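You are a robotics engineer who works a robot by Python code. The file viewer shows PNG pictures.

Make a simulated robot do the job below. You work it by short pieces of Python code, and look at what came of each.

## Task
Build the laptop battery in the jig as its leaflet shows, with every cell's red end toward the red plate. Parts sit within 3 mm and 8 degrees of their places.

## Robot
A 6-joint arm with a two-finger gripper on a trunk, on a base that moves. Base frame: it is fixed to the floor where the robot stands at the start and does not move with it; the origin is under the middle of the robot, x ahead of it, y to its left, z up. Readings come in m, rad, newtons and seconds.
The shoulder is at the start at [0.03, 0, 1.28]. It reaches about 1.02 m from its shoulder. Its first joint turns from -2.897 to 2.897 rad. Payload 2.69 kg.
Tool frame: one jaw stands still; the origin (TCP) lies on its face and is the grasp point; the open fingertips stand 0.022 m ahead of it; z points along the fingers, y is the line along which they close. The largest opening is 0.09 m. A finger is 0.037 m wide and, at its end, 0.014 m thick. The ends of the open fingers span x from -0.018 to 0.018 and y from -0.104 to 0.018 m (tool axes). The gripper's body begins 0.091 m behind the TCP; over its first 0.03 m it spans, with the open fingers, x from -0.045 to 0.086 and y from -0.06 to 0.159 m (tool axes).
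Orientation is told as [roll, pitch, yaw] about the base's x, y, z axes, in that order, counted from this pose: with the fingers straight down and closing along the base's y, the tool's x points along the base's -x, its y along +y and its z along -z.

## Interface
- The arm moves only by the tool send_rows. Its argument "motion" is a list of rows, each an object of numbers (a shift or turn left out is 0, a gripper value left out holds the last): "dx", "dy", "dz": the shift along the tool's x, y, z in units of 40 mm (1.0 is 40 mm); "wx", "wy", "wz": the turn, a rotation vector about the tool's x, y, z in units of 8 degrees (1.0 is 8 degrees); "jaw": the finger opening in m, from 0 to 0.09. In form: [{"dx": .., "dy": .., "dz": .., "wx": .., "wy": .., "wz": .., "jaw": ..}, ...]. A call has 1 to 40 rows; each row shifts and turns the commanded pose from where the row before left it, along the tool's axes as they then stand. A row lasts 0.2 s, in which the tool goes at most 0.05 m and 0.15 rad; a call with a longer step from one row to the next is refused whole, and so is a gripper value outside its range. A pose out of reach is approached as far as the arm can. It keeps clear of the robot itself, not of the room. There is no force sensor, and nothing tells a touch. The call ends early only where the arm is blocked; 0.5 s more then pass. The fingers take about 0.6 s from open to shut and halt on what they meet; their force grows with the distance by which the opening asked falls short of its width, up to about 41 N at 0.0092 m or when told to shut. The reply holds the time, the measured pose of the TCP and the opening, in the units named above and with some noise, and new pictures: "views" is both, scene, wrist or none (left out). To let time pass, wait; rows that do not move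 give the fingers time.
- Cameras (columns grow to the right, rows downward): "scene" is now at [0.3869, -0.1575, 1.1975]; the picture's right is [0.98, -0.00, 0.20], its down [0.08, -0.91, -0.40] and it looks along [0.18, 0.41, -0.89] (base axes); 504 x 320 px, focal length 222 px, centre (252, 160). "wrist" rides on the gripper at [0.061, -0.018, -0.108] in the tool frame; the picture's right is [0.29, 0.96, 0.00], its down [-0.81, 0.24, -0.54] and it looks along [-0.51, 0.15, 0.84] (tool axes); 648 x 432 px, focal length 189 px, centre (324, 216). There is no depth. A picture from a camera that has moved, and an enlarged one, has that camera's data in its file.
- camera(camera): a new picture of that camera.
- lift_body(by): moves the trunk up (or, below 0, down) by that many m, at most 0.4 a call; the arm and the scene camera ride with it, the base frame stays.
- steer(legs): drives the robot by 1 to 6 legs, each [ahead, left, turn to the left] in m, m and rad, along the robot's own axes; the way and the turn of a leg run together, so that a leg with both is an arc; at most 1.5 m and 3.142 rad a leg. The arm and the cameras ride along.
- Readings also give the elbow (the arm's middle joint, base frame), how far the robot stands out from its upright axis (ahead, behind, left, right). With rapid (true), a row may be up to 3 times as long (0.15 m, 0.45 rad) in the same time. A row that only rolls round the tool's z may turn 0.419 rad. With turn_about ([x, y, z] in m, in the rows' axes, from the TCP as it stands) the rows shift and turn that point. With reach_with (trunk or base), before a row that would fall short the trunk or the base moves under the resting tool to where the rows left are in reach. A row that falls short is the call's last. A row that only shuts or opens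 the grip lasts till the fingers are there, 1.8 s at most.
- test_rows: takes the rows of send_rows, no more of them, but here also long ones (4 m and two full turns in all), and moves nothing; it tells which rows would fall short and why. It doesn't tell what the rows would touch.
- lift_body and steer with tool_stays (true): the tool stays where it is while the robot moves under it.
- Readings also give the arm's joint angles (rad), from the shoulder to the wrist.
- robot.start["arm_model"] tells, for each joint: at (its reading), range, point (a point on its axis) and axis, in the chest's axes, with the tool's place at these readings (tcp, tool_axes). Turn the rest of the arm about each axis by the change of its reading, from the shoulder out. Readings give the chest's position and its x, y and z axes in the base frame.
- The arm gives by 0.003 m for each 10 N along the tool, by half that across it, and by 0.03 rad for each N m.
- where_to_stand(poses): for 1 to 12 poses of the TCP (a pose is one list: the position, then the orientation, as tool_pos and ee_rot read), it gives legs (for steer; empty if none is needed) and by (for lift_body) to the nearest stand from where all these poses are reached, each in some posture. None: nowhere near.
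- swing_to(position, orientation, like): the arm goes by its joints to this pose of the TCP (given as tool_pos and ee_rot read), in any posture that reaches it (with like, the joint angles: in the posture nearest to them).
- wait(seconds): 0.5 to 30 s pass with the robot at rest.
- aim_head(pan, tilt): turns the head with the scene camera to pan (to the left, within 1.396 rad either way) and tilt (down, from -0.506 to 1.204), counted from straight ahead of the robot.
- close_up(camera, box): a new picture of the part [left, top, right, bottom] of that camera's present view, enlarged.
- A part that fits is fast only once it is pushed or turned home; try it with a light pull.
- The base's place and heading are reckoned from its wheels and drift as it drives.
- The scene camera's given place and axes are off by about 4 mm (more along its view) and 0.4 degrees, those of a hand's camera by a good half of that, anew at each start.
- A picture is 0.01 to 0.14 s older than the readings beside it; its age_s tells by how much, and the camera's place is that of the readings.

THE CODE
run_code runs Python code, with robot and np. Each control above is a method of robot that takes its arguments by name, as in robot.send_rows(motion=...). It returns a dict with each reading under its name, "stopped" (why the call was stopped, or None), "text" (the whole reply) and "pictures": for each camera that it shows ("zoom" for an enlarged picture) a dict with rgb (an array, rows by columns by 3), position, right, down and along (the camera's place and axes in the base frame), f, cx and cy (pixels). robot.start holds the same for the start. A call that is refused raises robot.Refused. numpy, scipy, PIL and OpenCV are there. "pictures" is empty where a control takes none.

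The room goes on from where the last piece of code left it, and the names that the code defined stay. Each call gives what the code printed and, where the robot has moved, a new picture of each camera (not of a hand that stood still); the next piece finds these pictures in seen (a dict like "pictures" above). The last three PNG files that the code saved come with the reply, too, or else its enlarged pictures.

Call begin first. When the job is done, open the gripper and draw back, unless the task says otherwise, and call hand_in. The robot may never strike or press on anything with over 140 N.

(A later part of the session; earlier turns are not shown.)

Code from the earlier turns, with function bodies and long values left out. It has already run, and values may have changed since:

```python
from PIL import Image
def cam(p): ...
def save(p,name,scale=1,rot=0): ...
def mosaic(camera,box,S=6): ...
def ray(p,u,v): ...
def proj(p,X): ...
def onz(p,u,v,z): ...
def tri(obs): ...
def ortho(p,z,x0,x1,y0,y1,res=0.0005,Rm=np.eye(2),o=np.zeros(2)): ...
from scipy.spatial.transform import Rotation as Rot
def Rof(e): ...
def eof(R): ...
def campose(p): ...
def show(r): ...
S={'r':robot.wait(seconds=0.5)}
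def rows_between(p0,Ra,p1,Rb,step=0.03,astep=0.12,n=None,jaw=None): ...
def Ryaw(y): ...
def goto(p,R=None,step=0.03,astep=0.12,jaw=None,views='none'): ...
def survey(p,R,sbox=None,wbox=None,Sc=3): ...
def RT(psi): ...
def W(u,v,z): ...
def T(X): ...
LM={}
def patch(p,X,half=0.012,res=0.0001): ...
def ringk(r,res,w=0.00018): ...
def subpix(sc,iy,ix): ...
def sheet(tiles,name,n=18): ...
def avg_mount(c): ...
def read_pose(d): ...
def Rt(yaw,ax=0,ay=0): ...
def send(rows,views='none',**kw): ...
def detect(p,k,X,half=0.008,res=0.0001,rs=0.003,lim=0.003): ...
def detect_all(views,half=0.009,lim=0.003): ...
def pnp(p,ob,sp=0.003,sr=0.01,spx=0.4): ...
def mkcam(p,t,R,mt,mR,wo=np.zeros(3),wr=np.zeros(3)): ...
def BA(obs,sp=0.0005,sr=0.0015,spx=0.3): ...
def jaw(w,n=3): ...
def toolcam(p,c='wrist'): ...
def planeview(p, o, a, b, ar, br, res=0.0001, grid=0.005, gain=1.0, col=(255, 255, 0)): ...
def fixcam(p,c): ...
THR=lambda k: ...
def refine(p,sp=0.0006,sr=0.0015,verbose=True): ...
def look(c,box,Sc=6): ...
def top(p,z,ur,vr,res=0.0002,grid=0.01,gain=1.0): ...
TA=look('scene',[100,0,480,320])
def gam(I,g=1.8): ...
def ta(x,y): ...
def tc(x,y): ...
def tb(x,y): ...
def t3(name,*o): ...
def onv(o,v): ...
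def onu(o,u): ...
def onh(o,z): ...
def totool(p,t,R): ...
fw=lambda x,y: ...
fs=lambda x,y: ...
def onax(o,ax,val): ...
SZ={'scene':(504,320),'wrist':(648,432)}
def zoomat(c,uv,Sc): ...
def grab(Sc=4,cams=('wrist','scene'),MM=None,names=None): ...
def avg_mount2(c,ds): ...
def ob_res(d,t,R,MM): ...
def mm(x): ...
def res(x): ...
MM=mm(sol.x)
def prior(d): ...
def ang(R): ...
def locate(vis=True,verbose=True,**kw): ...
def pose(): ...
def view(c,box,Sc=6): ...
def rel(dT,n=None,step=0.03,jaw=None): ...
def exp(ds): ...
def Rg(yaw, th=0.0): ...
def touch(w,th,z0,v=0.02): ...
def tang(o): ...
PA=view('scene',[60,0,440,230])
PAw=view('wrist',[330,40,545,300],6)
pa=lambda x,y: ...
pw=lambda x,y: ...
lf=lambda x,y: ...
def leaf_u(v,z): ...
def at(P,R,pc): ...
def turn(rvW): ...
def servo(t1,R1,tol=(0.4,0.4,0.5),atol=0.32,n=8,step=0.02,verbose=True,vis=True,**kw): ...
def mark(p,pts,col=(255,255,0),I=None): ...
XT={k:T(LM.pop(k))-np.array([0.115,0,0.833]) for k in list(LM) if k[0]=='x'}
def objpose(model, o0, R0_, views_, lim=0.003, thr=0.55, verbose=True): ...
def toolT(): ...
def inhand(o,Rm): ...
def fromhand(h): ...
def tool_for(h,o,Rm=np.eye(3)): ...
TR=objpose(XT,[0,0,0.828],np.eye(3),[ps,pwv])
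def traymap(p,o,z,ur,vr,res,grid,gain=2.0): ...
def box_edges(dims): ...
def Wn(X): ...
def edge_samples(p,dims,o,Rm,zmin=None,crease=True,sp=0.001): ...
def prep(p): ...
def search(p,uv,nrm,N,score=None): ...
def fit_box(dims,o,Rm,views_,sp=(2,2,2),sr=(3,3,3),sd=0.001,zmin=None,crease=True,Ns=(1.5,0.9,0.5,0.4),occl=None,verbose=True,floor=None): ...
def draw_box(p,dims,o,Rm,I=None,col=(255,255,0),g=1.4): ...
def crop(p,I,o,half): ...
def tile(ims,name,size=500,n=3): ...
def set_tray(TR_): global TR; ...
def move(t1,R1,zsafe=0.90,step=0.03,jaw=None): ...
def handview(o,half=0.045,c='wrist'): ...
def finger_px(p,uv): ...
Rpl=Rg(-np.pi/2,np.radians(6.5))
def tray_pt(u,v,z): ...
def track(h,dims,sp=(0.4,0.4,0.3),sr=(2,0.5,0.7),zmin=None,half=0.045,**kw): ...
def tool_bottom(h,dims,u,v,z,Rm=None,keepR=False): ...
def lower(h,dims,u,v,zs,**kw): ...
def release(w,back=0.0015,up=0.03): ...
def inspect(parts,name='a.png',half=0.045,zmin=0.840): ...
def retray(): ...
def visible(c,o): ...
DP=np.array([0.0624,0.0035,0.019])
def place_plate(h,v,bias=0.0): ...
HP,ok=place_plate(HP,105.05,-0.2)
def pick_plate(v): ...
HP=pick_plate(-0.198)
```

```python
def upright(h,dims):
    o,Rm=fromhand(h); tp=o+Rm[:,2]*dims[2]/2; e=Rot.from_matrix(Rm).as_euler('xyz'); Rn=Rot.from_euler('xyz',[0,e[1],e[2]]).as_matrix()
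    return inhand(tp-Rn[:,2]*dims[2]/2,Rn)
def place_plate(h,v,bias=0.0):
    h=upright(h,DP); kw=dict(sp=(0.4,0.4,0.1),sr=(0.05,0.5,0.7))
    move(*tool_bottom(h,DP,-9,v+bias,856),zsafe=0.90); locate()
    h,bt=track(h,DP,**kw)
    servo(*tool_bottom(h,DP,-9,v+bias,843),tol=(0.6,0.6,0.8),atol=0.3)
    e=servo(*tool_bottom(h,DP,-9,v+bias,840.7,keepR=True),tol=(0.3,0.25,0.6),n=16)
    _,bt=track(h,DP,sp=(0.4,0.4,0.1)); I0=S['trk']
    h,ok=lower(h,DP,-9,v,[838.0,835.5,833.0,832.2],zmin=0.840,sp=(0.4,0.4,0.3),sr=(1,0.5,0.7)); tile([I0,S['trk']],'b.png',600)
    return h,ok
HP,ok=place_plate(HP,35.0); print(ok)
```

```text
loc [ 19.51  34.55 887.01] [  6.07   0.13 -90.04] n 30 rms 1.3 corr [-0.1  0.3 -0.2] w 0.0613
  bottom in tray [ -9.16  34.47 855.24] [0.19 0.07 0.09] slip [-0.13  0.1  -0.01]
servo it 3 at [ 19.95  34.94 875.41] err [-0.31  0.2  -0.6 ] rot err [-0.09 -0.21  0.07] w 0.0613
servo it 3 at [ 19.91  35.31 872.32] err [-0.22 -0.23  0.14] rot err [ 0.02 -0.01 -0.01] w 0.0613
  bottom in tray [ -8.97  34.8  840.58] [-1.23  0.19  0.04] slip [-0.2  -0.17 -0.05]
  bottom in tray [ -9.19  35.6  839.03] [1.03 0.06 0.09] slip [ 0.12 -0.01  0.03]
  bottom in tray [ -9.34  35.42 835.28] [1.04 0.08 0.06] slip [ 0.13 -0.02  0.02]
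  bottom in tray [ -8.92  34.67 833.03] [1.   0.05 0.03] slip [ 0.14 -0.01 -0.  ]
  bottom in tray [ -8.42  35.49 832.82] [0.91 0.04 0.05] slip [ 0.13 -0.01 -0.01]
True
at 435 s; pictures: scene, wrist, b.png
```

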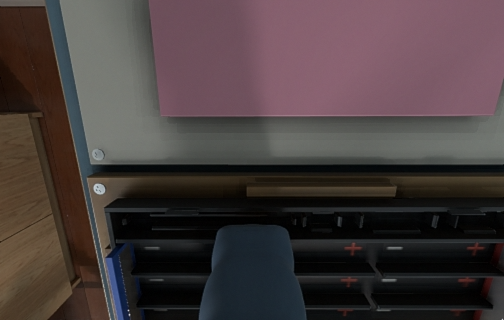

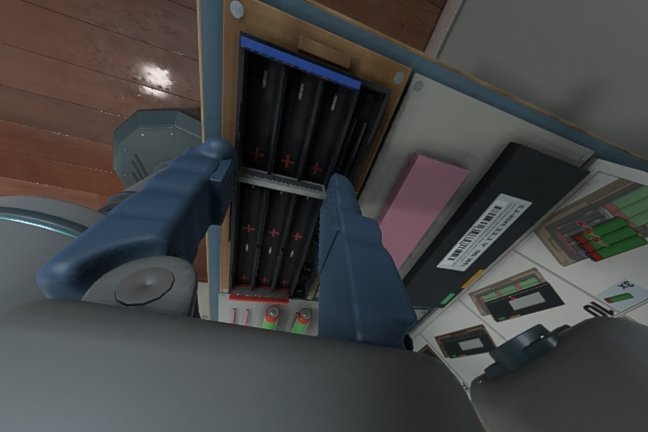

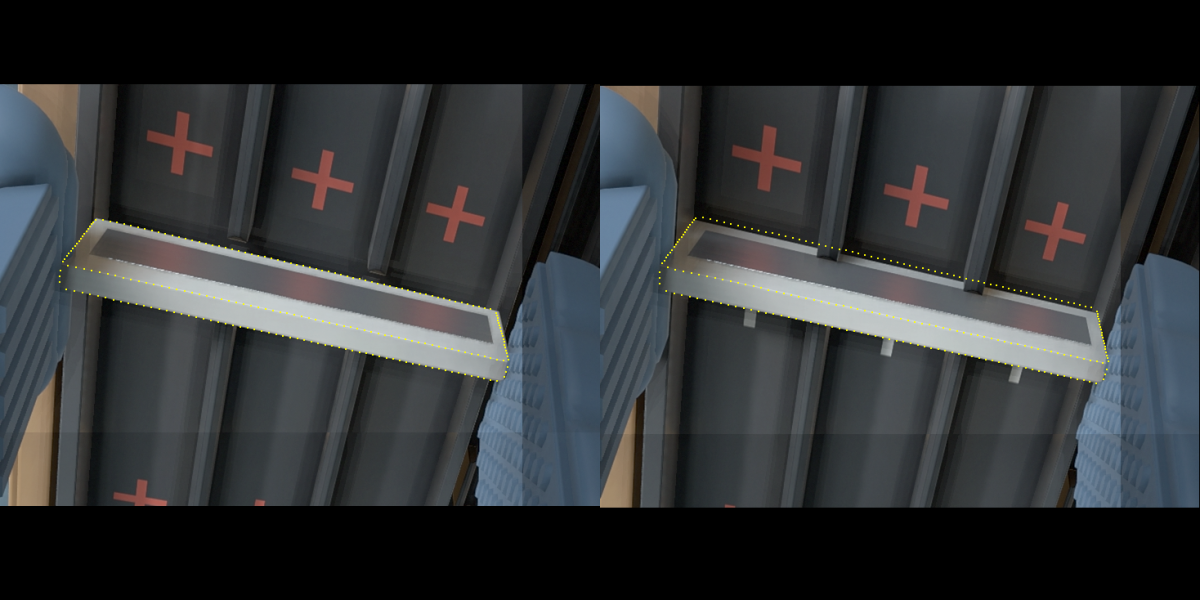

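```python
release(0.068)
goto(W(-0.045,0.015,0.90),Rg(-np.pi/2,0),jaw=0.07)
inspect([(DP,-9,35.0)],'c.png'); retray()
HP=pick_plate(-0.234)
HP,ok=place_plate(HP,-35.0); print(ok)
```

```text
loc [-44.27  15.98 899.78] [ 1.300e-01 -4.000e-02 -9.011e+01] n 24 rms 1.2 corr [-0.7  0.4 -0.1] w 0.0703
part centre in tray [-9.32 34.73] want (-9, 35.0) top z 849.00 want 848.90 [-0.14 -0.    0.09]
obj [-1.9000e-01  4.8000e-01  8.2789e+02] [-0.04  0.04  0.16] n 13 rms 0.5
servo it 2 at [ 159.57 -234.4   873.19] err [-0.34  0.4  -0.67] rot err [ 0.01 -0.07  0.15] w 0.0703
servo it 4 at [ 158.2  -233.76  854.2 ] err [ 0.52 -0.24  0.31] rot err [-0.01 -0.09  0.2 ] w 0.0703
servo it 2 at [ 157.1  -233.48  854.47] err [ 0.08 -0.52  0.05] rot err [ 0.02 -0.09  0.19] w 0.0703
loc [ 156.46 -234.18  854.05] [ 6.480e+00  5.000e-02 -8.982e+01] n 3 rms 2.0 corr [ 0.1 -0.3  0.6] w 0.0617
box [62.4  3.5 19. ] at [ 127.27 -234.23  832.2 ] [ 0.9  -0.01 -0.07] n [99] med 0.03
loc [ 158.55 -233.08  882.24] [ 6.60e+00  3.00e-02 -8.98e+01] n 4 rms 1.6 corr [-0.2 -0.1 -0.2] w 0.0615
box [62.4  3.5 19. ] at [ 129.32 -233.48  860.36] [-2.07 -0.1  -0.05] n [205] med 0.09
in hand [ 3.000e-02 -3.147e+01  1.842e+01] [ -0.31 -31.56  18.37]
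loc [ 18.84 -34.   888.5 ] [ 6.730e+00 -5.000e-02 -8.983e+01] n 22 rms 1.7 corr [-0.8  0.1 -0.5] w 0.0615
  bottom in tray [-10.12 -34.68 857.08] [-0.1  -0.36 -0.23] slip [-0.14  0.08 -0.01]
servo it 2 at [ 20.55 -34.39 873.53] err [-0.4   0.14  0.71] rot err [-0.22  0.2  -0.2 ] w 0.0615
servo it 7 at [ 20.55 -34.47 871.43] err [-0.28  0.21  0.39] rot err [-0.03  0.01 -0.01] w 0.0615
  bottom in tray [ -8.96 -35.69 840.35] [-1.73  0.44 -0.31] slip [-0.22 -0.18 -0.05]
  bottom in tray [ -8.83 -34.37 838.31] [ 0.67  0.18 -0.2 ] slip [ 0.14 -0.01 -0.02]
  bottom in tray [ -8.82 -34.45 835.76] [ 0.81  0.2  -0.18] slip [ 0.17  0.   -0.03]
  bottom in tray [ -9.2  -34.43 833.32] [ 0.91  0.27 -0.19] slip [ 0.19 -0.02 -0.03]
  bottom in tray [ -8.6  -35.21 831.98] [ 0.66  0.15 -0.19] slip [ 0.16 -0.01 -0.05]
True
at 475 s; pictures: scene, wrist, c.png, a.png, b.png
```

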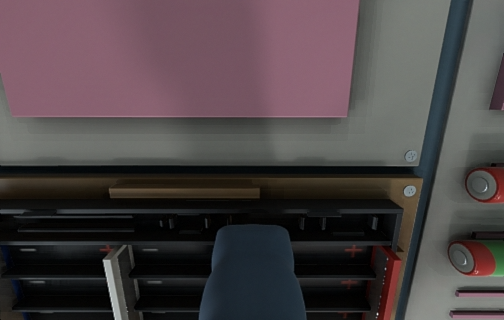

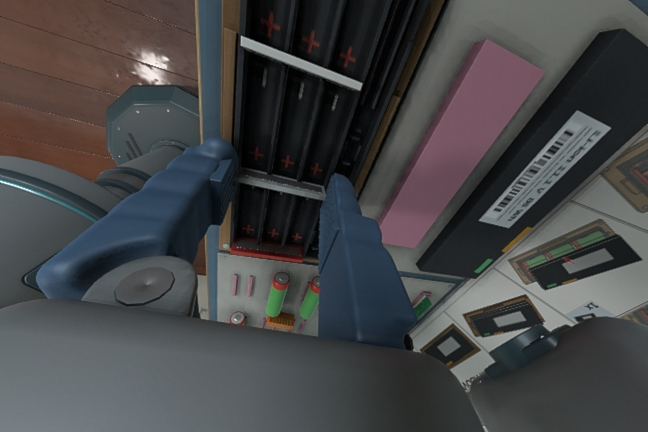

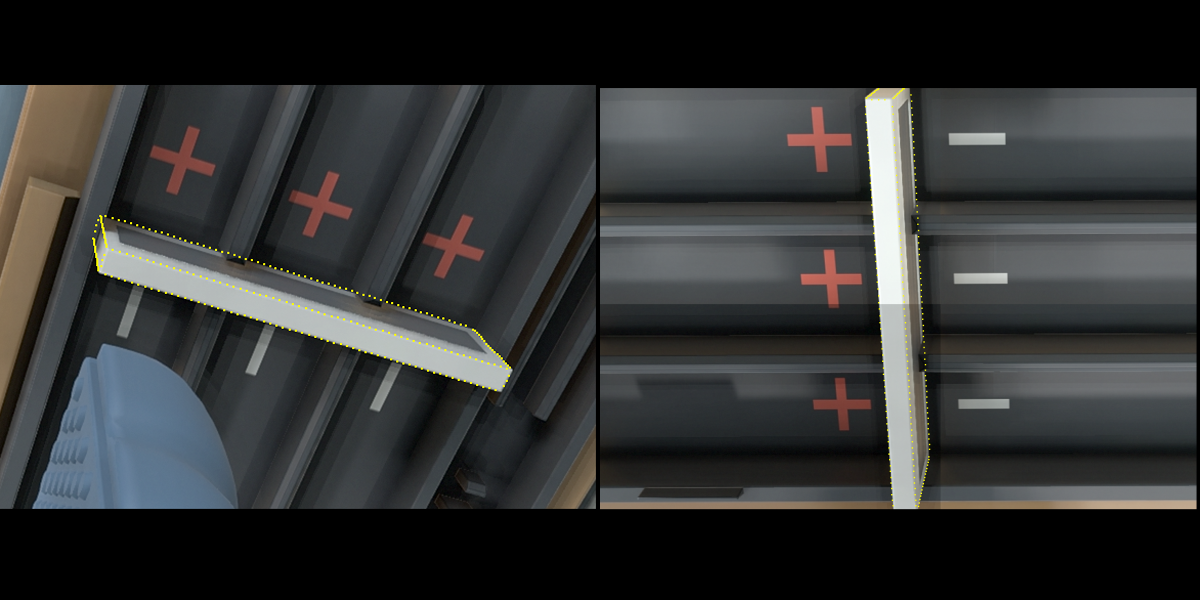

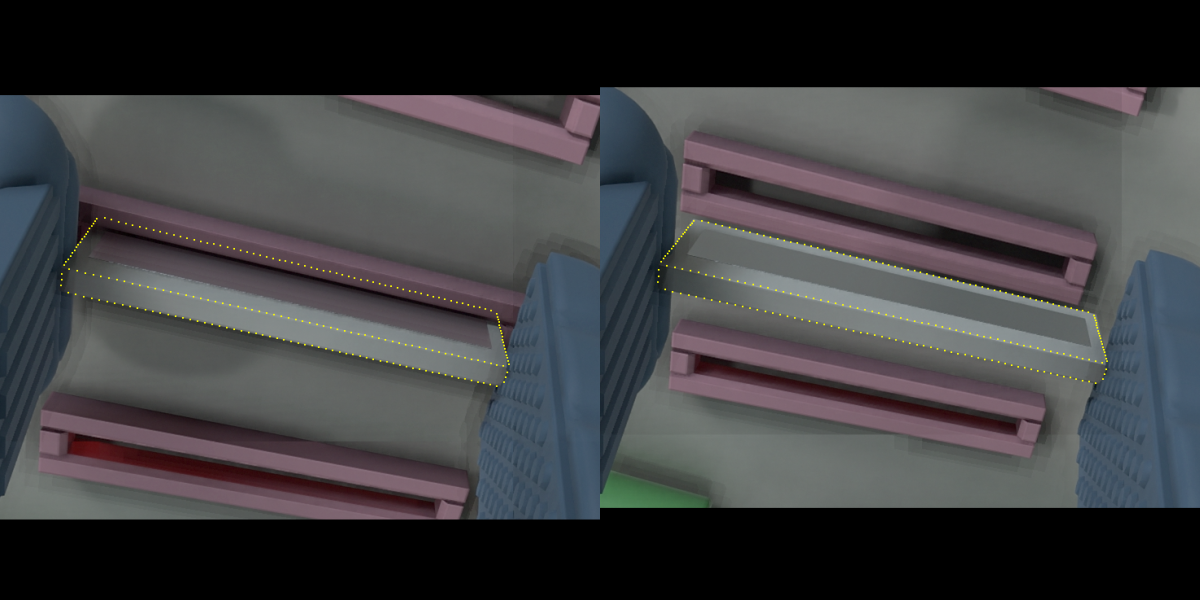

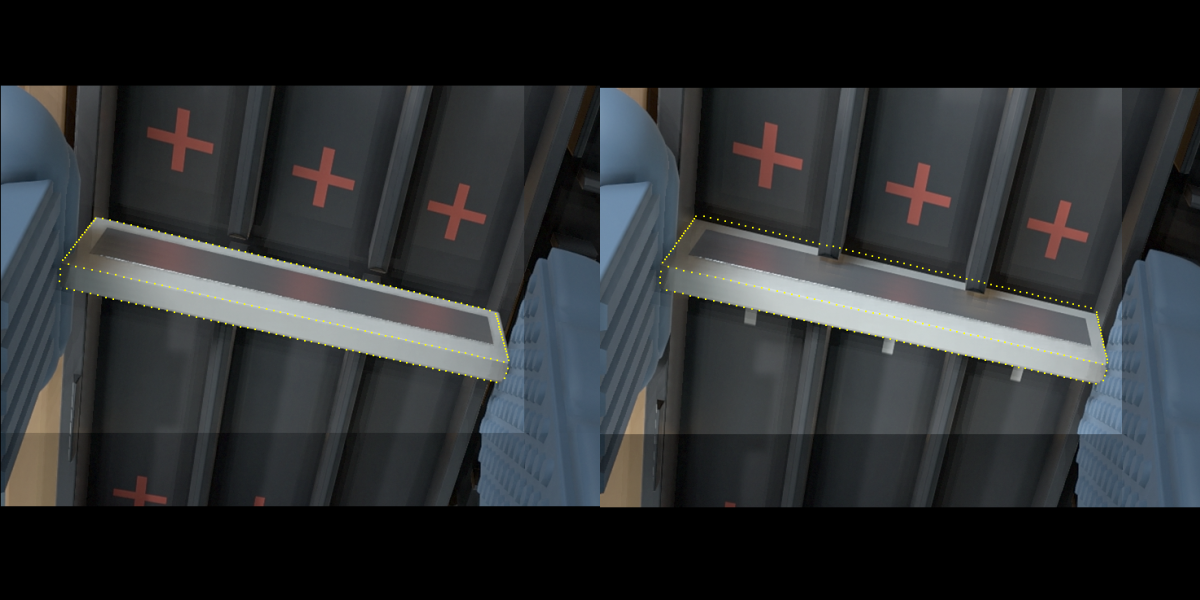

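```python
release(0.068)
goto(W(-0.045,-0.055,0.90),Rg(-np.pi/2,0),jaw=0.07)
inspect([(DP,-9,-35.0)],'c.png'); retray(); print(S['r']['head pan, tilt'],S['r']['robot x, y, heading'])
cal=[]
move(W(0.13,-0.21,0.895),Rg(-np.pi/2,0)); locate(); cal.append(grab())
Q1=handview(np.array([0.205,-0.207,0.832]),0.062,'scene'); Q1w=handview(np.array([0.205,-0.207,0.832]),0.062,'wrist')
move(W(0.21,-0.30,0.895),Rg(0,0)); locate(); cal.append(grab())
Q2=handview(np.array([0.205,-0.207,0.832]),0.075,'scene'); Q2w=handview(np.array([0.205,-0.207,0.832]),0.062,'wrist')
save(gam(Q1['rgb'],1.3),'a.png'); save(gam(Q2w['rgb'],1.3),'b.png')
```

```text
loc [-45.25 -55.38 901.74] [  0.12  -0.1  -89.86] n 22 rms 0.9 corr [-0.5  0.8  0.4] w 0.0697
part centre in tray [ -9.34 -35.23] want (-9, -35.0) top z 849.00 want 848.90 [-0.28 -0.    0.04]
obj [-1.4000e-01  1.8000e-01  8.2755e+02] [-0.1  -0.05  0.16] n 12 rms 0.4
[0.002, 0.353] [0.0004, 0.0013, 0.005]
loc [ 127.89 -208.    893.56] [ -0.17   0.24 -90.3 ] n 7 rms 0.5 corr [ 0.1 -0.2 -0.1] w 0.0697
loc [ 212.58 -300.38  894.74] [0.33 0.15 0.37] n 3 rms 1.2 corr [0.5 0.2 0. ] w 0.0697
at 489 s; pictures: scene, wrist, c.png, a.png, b.png
```

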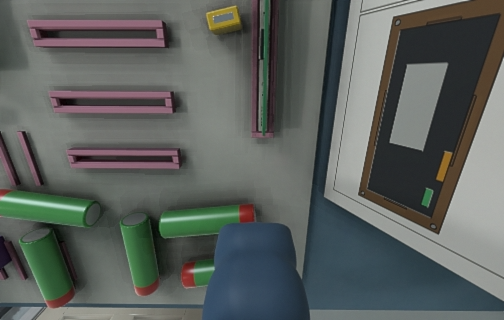

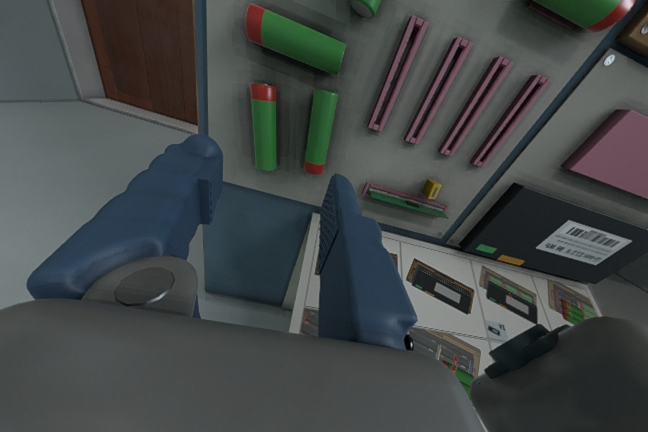

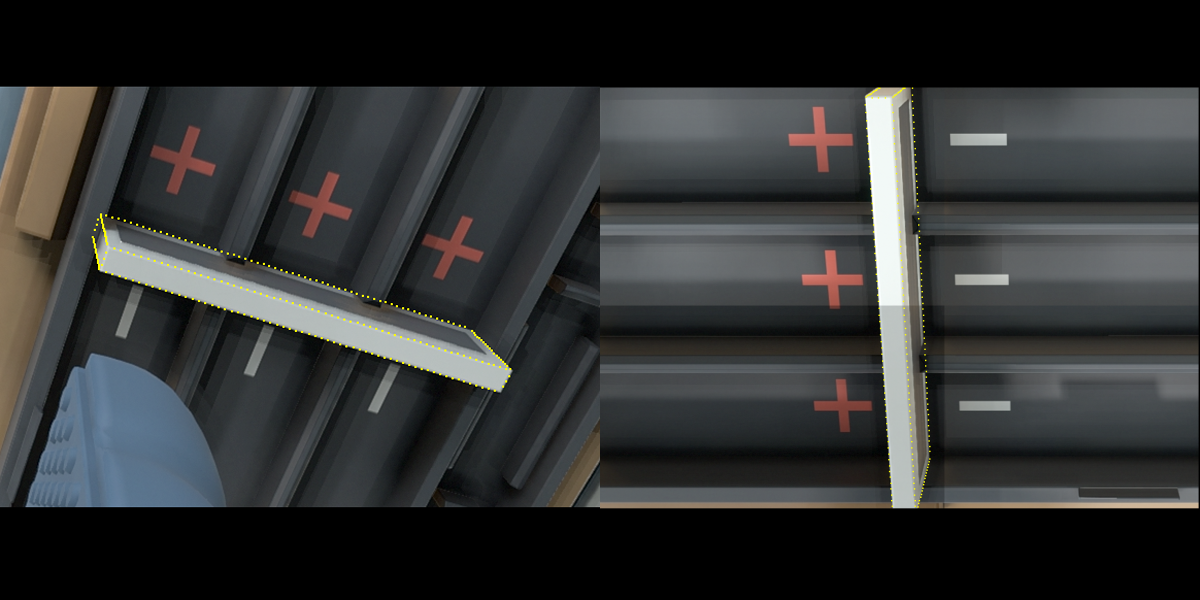

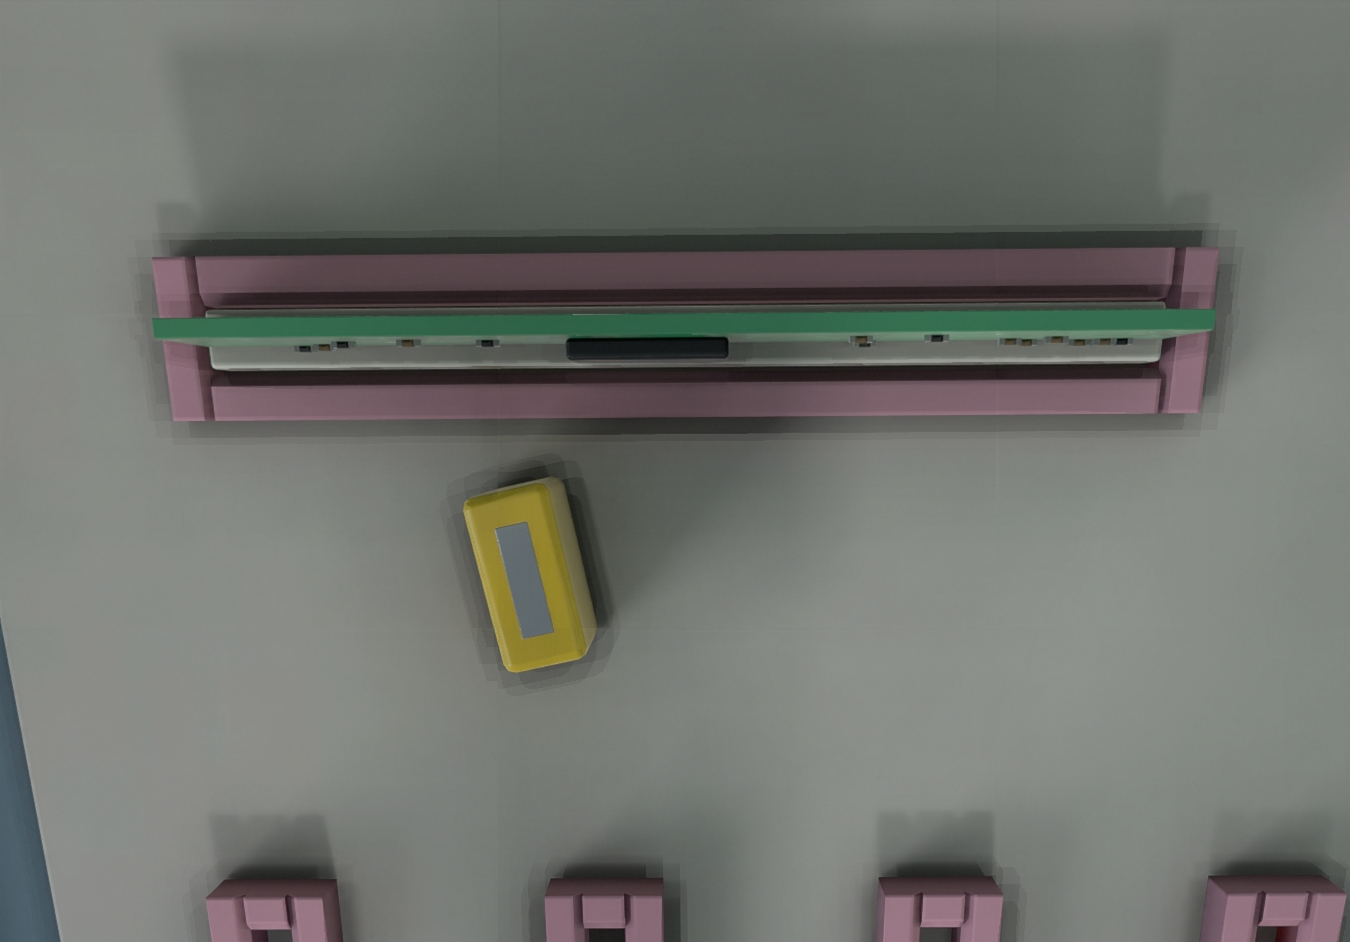

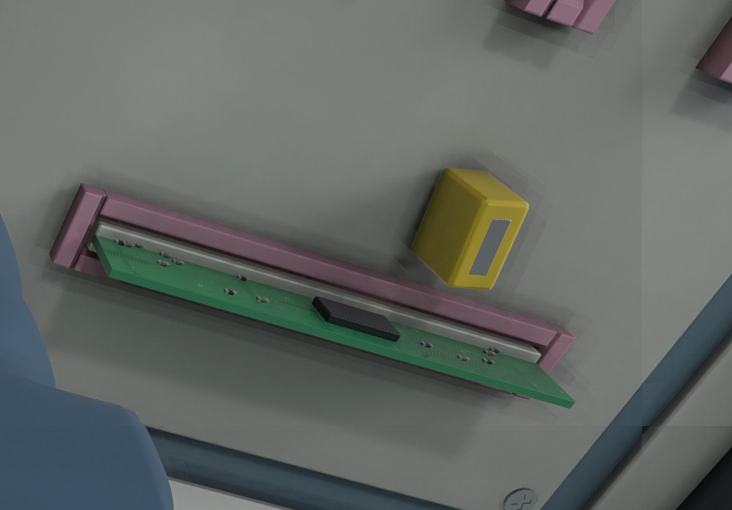

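```python
t3('pcb top +v',(Q1,154,337),(Q2w,575,401)); t3('pcb top -v',(Q1,1214,329),(Q2w,111,272)); t3('foot',(Q1,211,369),(Q2w,540,350)); t3('foot',(Q1,1160,361),(Q2w,100,222)); t3('holder',(Q1,174,420),(Q2w,574,334))
vs=[Q1,Q1w,Q2,Q2w]
BP=fit_box([0.0016,0.087,0.018],[0.212,-0.209,0.832],np.eye(3),vs+[PA,PAw],sp=(1,1,1),sr=(0.2,0.5,0.5),sd=(0.3,1,1.5),zmin=0.8335,floor=0.8228,occl=None)
BY=fit_box([0.016,0.008,0.015],[0.196,-0.1925,0.8305],Rot.from_euler('z',0.24).as_matrix(),vs+[PA,PAw],sp=(1,1,1),sr=(0.1,0.1,4),sd=1,floor=0.8228,crease=False)
ims=[crop(p,draw_box(p,*BP),BP[1],0.05) for p in vs]+[crop(p,draw_box(p,*BY),BY[1],0.02) for p in vs]; tile(ims,'a.png',400,4)
```

```text
pcb top +v [ 216.5  -163.08  839.72] [[-1.3, 3.0], [-1.6, 0.8]]
pcb top -v [ 216.58 -251.58  840.53] [[1.5, -2.7], [1.0, -1.0]]
foot [ 214.47 -162.54  825.08] [[-1.3, 2.9], [-1.6, 0.8]]
foot [ 214.29 -251.67  826.46] [[-1.1, 2.0], [-0.8, 0.8]]
holder [ 209.96 -158.08  824.4 ] [[-1.5, 3.1], [-1.9, 0.9]]
box [ 2.33 89.03 16.5 ] at [ 212.55 -208.25  831.05] [-0.2  -0.01  0.13] n [90, 45, 66, 123, 145, 107] med 0.13
box [15.25  7.34 14.64] at [ 195.95 -192.98  830.11] [ 1.000e-02 -2.000e-02  1.256e+01] n [43, 72, 61, 72, 54, 72] med 0.11
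at 489 s; pictures: a.png
```

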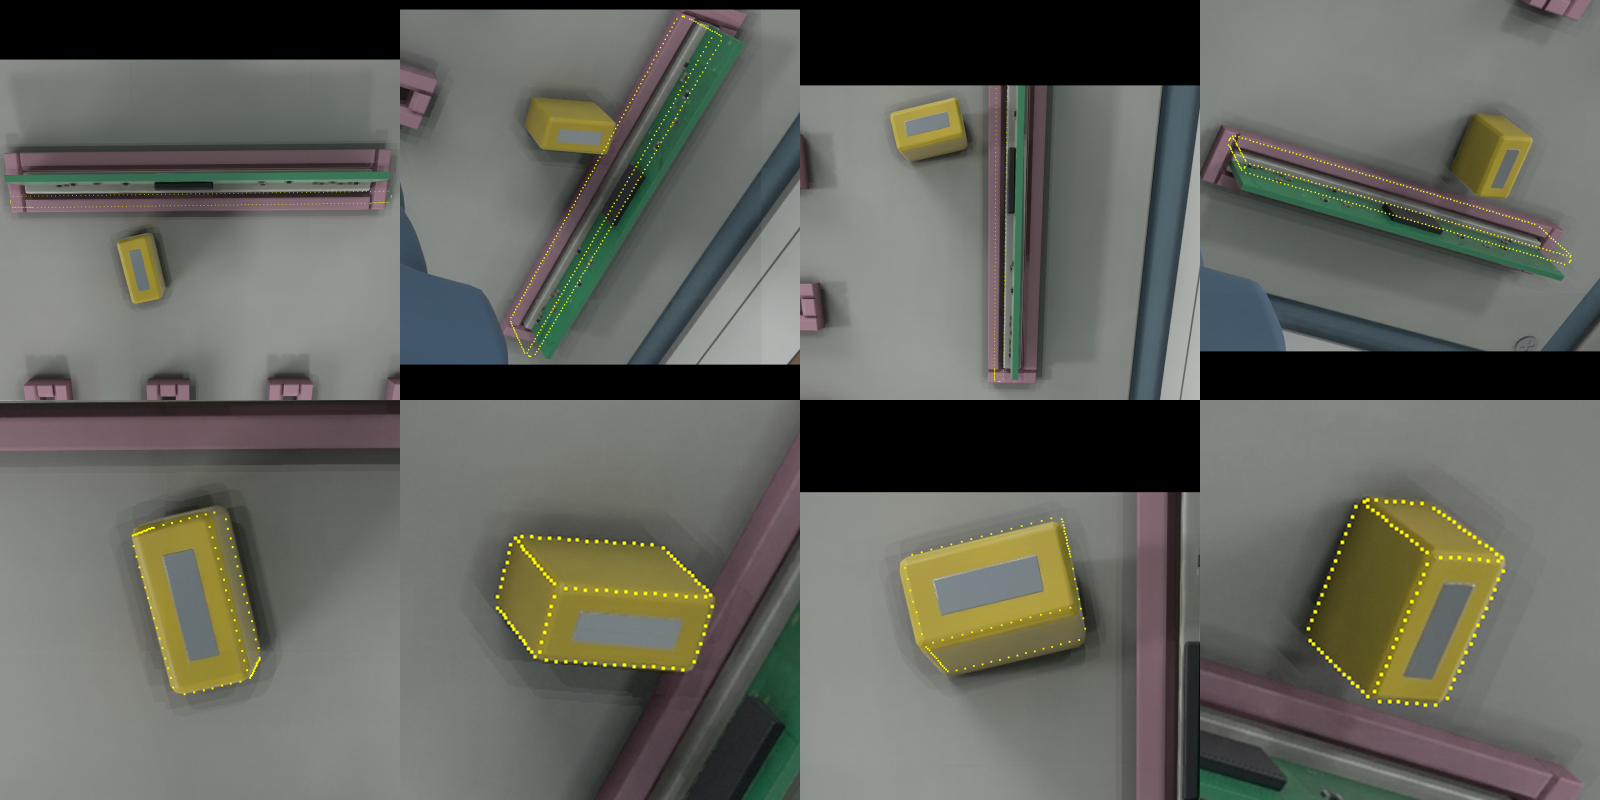

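```python
BP=fit_box([0.0016,0.0884,0.017],[0.2173,-0.2072,0.8313],np.eye(3),vs+[PA,PAw],sp=(1,1,1),sr=(0.2,0.5,0.5),sd=(0.3,1,1.5),zmin=0.8335,floor=0.8228,Ns=(0.8,0.5,0.4))
ims=[crop(p,draw_box(p,*BP),BP[1],0.05) for p in vs]; tile(ims,'a.png',400,4)
for xy in [(211,369),(1160,361),(206,311),(1165,303)]: print('foot',onh((Q1,*xy),0.8262))
for xy in [(196,257),(1173,248),(213,419),(1160,413)]: print('holder',onh((Q1,*xy),0.8275))
I1=traymap(TA,(0.115,0),0.8349,(0.026,0.041),(0.095,0.110),0.00003,0.001)
I2=traymap(TA,(0.115,0),0.8349,(0.026,0.041),(0.003,0.018),0.00003,0.001)
I3=traymap(TA,(0.115,0),0.8349,(0.026,0.041),(0.020,0.035),0.00003,0.001)
Image.fromarray(np.hstack([I1,I3,I2])).save('b.png'); print(T(TA['position']))
```

```text
box [ 1.59 88.07 17.45] at [ 217.25 -207.51  831.53] [ 0.02  0.17 -0.09] n [107, 138, 68, 186, 163, 100] med 0.08
foot [ 214.68 -163.08  826.2 ]
foot [ 214.47 -251.84  826.2 ]
foot [ 219.63 -163.3   826.2 ]
foot [ 219.38 -251.73  826.2 ]
holder [ 223.99 -163.45  827.5 ]
holder [ 223.78 -251.52  827.5 ]
holder [ 210.29 -163.12  827.5 ]
holder [ 209.94 -251.94  827.5 ]
[1.09957126e-01 1.45825821e-04 1.01351136e+00]
at 489 s; pictures: a.png, b.png
```

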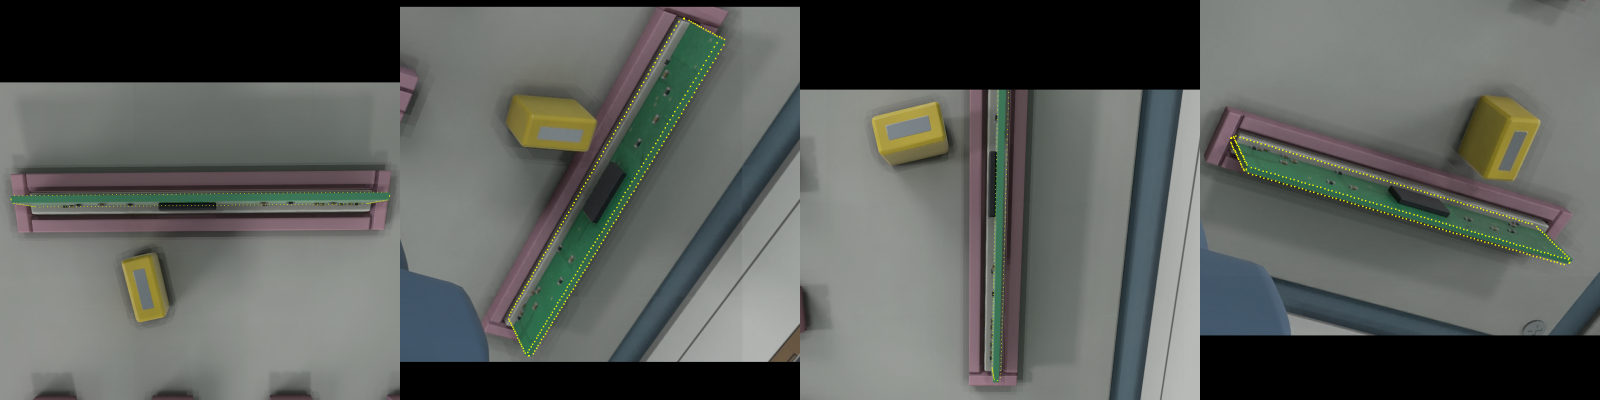

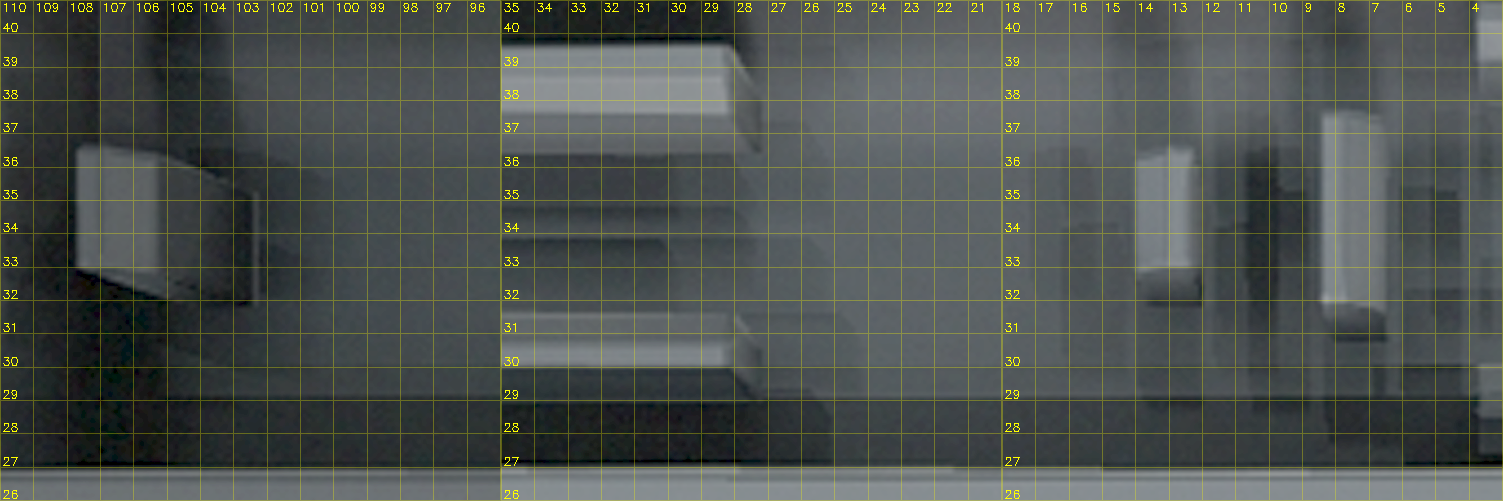

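```python
DB=np.array([0.0016,0.088,0.0175]); Rpc=Rg(0,np.radians(11.6))
P=lambda dv,dz:at([217.2,-163.5+dv,840.3+dz],Rpc,[8.5,0,14.5])
move(P(1.7,18),Rpc,jaw=0.09); servo(P(1.7,18),Rpc,tol=(0.8,0.8,1.0),atol=0.27)
servo(P(1.7,7),Rpc,tol=(0.8,0.45,0.7))
p=handview(BP[1],0.06); save(draw_box(p,DB,BP[1],np.eye(3)),'a.png')
```

```text
servo it 4 at [ 225.25 -164.49  872.75] err [ 0.45 -0.22 -0.24] rot err [-0.01 -0.08 -0.17] w 0.0893
servo it 1 at [ 225.54 -165.17  861.41] err [0.16 0.45 0.09] rot err [-0.06 -0.11 -0.17] w 0.0893
at 496 s; pictures: scene, wrist, a.png
```

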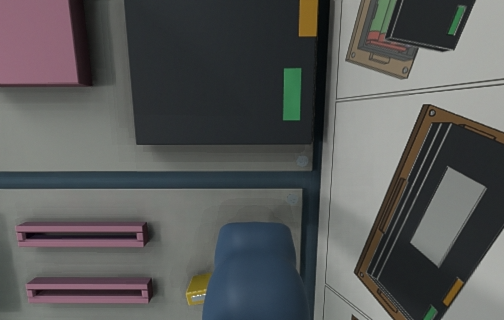

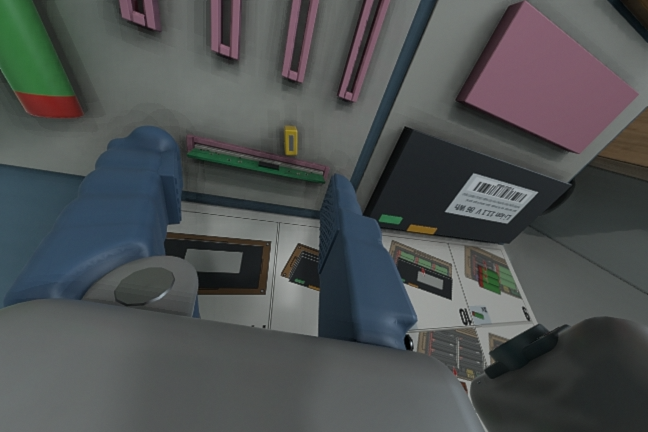

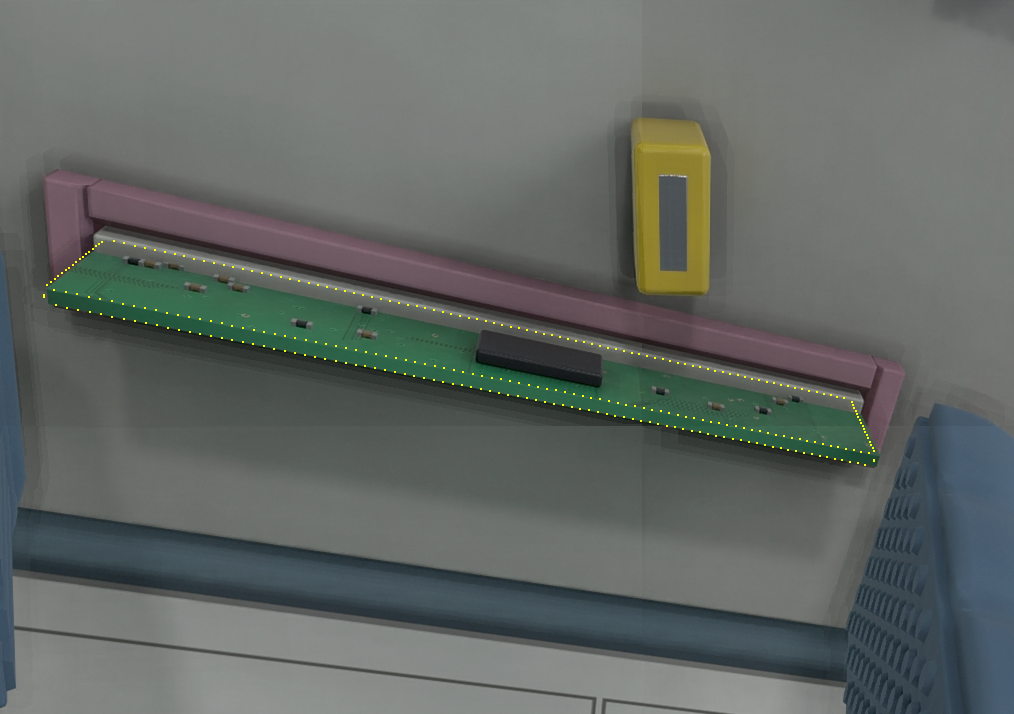

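```python
servo(P(1.3,0),Rpc,tol=(0.8,0.6,0.6)); servo(P(0.5,0),Rpc,tol=(0.8,0.45,0.45))
r=jaw(0.0835,4); locate()
o=BP[1].copy(); p0=handview(o+[0,0,0.003],0.06); B=fit_box(DB,o,np.eye(3),[p0],sp=(0.5,1,0.1),sr=(0.2,1,0.5),zmin=0.8335,occl=finger_px,Ns=(0.8,0.5,0.4))
HB=inhand(*B[1:]); I0=crop(p0,draw_box(p0,*B),o,0.06)
rel([0,0,0.010],n=4); rel([0,0,0.015],n=2); locate()
o,Rm=fromhand(HB); p1=handview(o,0.06); B=fit_box(DB,o,Rm,[p1],sp=(0.5,0.5,0.1),sr=(0.5,1,1),zmin=o[2]+0.002,occl=finger_px,Ns=(0.8,0.5,0.4))
h1=inhand(*B[1:]); print('in hand',np.round(HB[0]*1000,2),np.round(h1[0]*1000,2))
tile([I0,crop(p1,draw_box(p1,*B),o,0.06)],'a.png',800)
```

```text
servo it 2 at [ 225.45 -165.32  854.61] err [ 0.25  0.21 -0.11] rot err [ 0.01 -0.12 -0.19] w 0.0893
servo it 1 at [ 225.51 -166.3   854.89] err [ 0.19  0.38 -0.39] rot err [ 0.01 -0.1  -0.16] w 0.0893
loc [ 225.54 -166.17  854.58] [11.56  0.19 -0.13] n 2 rms 1.2 corr [ 0.4 -0.  -0.1] w 0.0862
box [ 1.6 88.  17.5] at [ 217.13 -206.68  831.52] [ 0.01  0.44 -0.03] n [175] med 0.04
loc [ 225.34 -166.34  880.17] [11.53  0.23 -0.16] n 4 rms 0.8 corr [ 0.   0.3 -0.2] w 0.0862
box [ 1.6 88.  17.5] at [ 216.77 -206.92  857.13] [-0.02  1.09 -0.07] n [175] med 0.05
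in hand [  8.24 -44.33  14.5 ] [  8.36 -44.39  14.5 ]
at 504 s; pictures: scene, wrist, a.png
```

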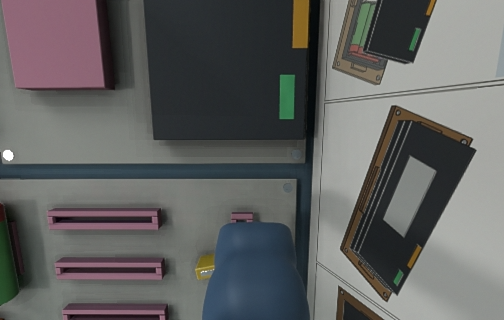

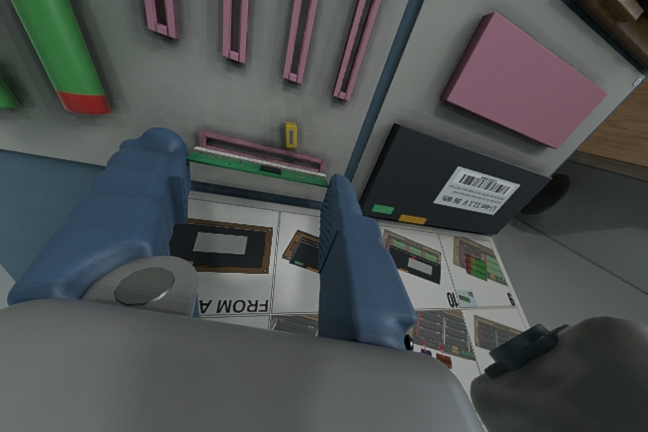

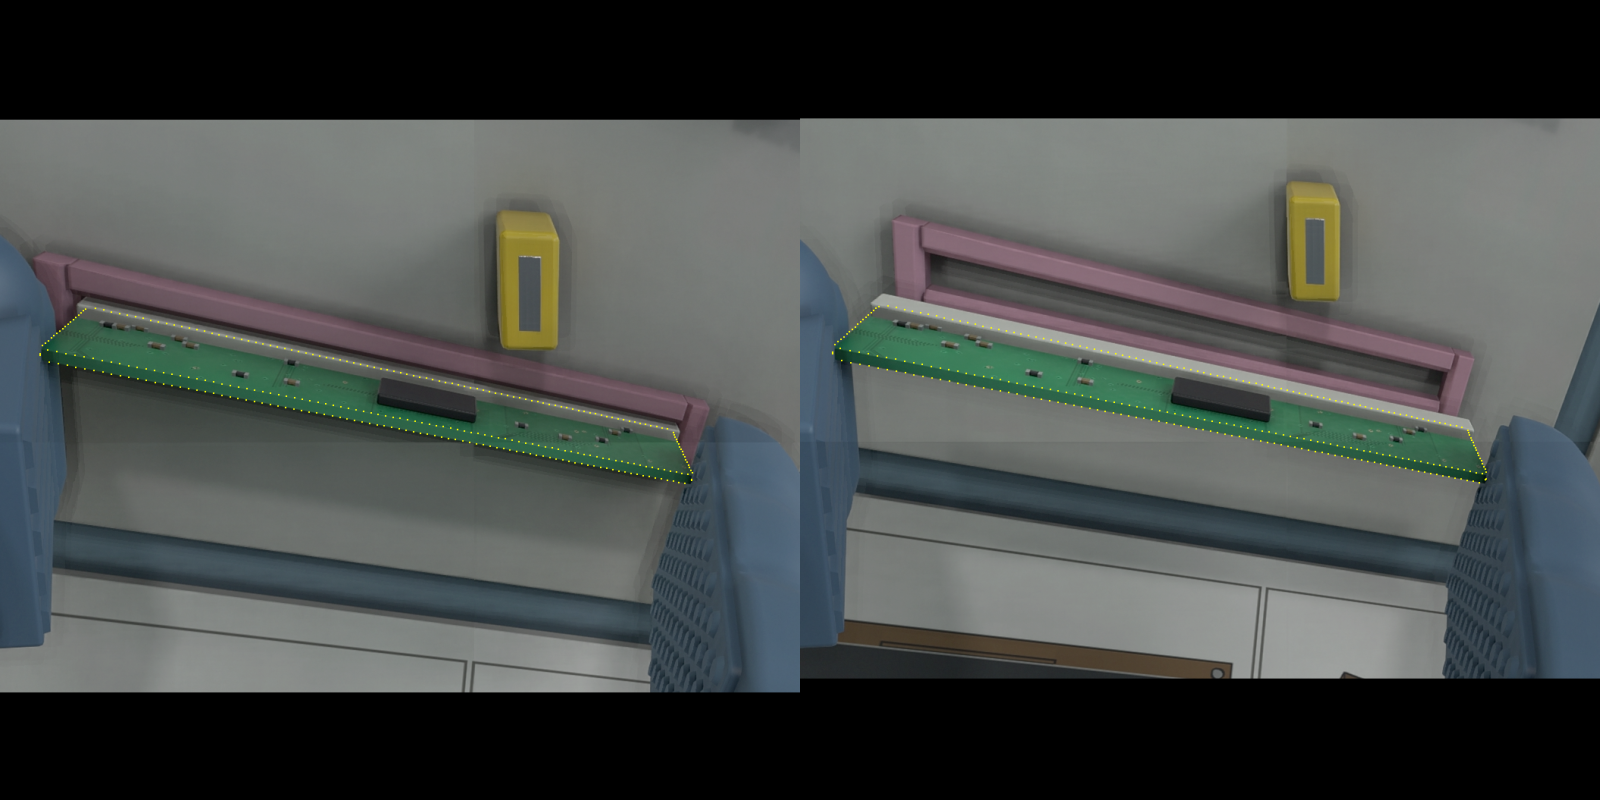

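```python
def track2(h,dims,top=True,**kw):
    o,Rm=fromhand(h); a=dict(sp=(0.4,0.4,0.1),sr=(0.5,0.5,0.5),zmin=o[2]+0.002,half=0.06,Ns=(0.8,0.5,0.4)); a.update(kw)
    return track(h,dims,**a)
def lower(h,dims,u,v,zs,**kw):
    for z in zs:
        t1,_=tool_bottom(h,dims,u,v,z,keepR=True); d=T(t1)-toolT()[0]; d[:2]=np.clip(d[:2]*0.7,-0.0005,0.0005)
        rel(d,n=1); locate(verbose=False)
        h2,bt=track2(h,dims,**kw)
        if bt[2]-z>1.3 or np.linalg.norm(h2[0]-h[0])>0.0008: print('check: held up or slipped'); return h2,False
    return h,True
move(*tool_bottom(HB,DB,33.45,58,858),zsafe=0.90); locate(); track2(HB,DB)
servo(*tool_bottom(HB,DB,33.45,58,846),tol=(0.6,0.6,0.8),atol=0.3); track2(HB,DB)
servo(*tool_bottom(HB,DB,33.45,58,837.8,keepR=True),tol=(0.25,0.25,0.6),n=20); track2(HB,DB); save(S['trk'],'a.png')
```

```text
loc [ 40.04  98.8  887.82] [11.63 -0.32  0.29] n 12 rms 0.6 corr [-0.4 -0.4  0.2] w 0.0862
  bottom in tray [ 32.4   57.99 855.88] [0.09 0.08 0.22] slip [ 0.02 -0.01  0.01]
servo it 2 at [ 41.62  98.7  878.4 ] err [-0.39  0.12 -0.54] rot err [0.08 0.04 0.24] w 0.0862
  bottom in tray [ 34.02  57.95 846.46] [0.1  0.04 0.25] slip [0.01 0.06 0.02]
servo it 2 at [ 40.86  98.9  869.17] err [ 0.16 -0.1   0.56] rot err [-0.    0.01  0.  ] w 0.0862
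  bottom in tray [ 33.3   58.18 837.24] [0.11 0.01 0.24] slip [-0.02  0.08  0.02]
at 512 s; pictures: scene, wrist, a.png
```

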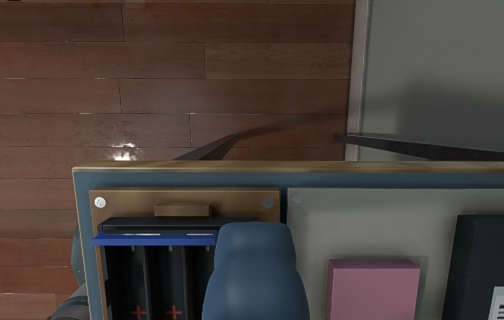

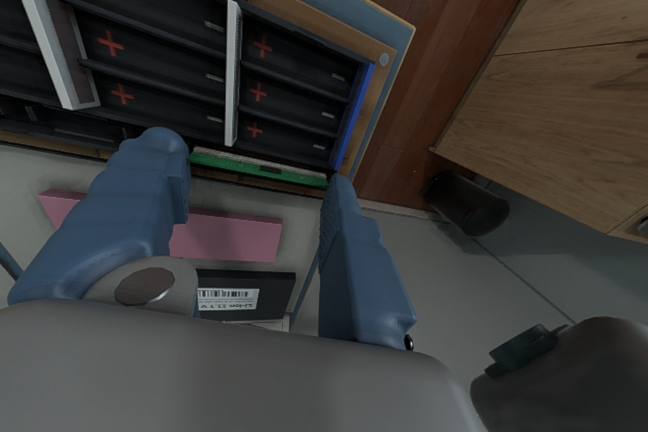

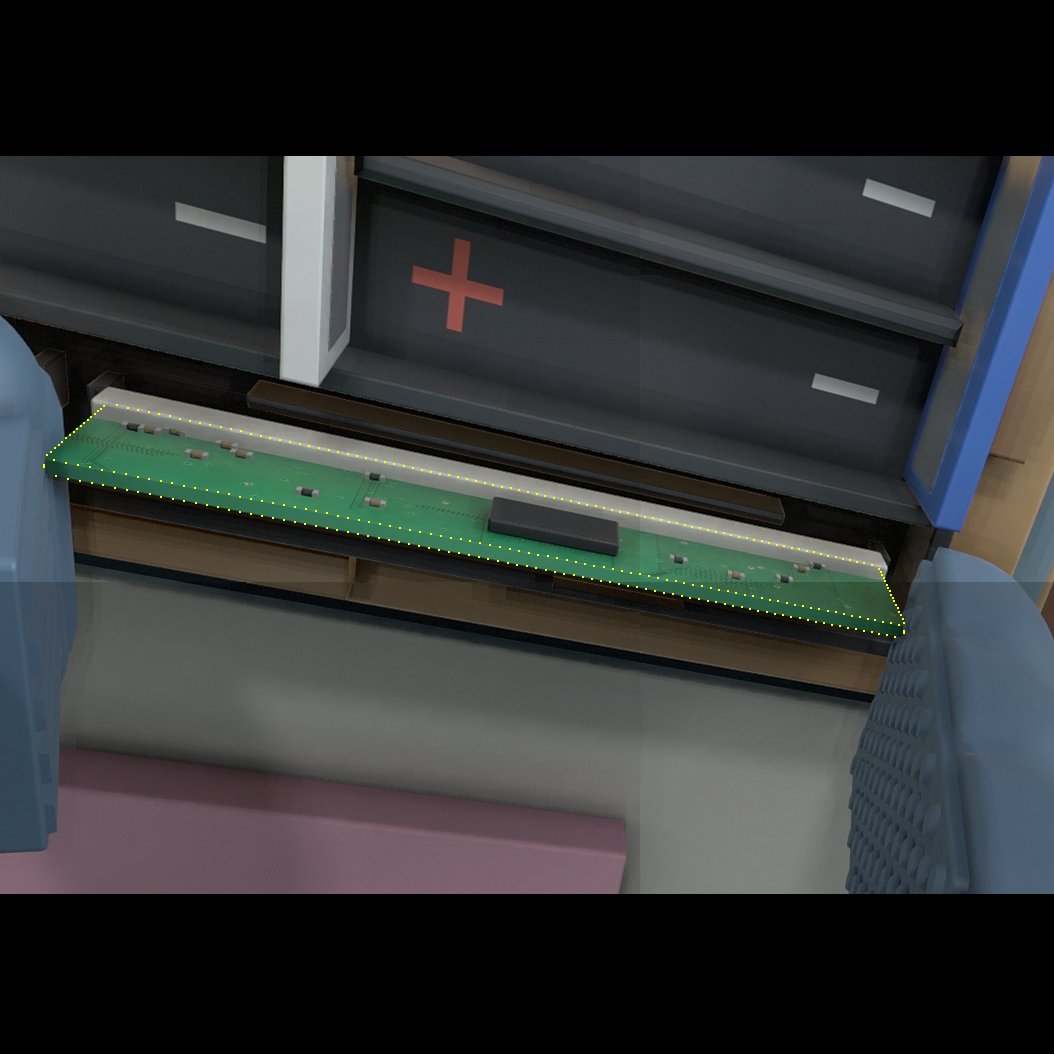

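```python
HB,ok=lower(HB,DB,33.45,58,[835.0,833.6]); print(ok); save(S['trk'],'a.png',0.7)
```

```text
bottom in tray [ 32.92  58.28 835.61] [ 0.11 -0.    0.24] slip [-0.02  0.09  0.02]
  bottom in tray [ 33.29  58.5  833.47] [ 0.12 -0.03  0.26] slip [-0.02  0.09  0.02]
True
at 515 s; pictures: scene, wrist, a.png
```

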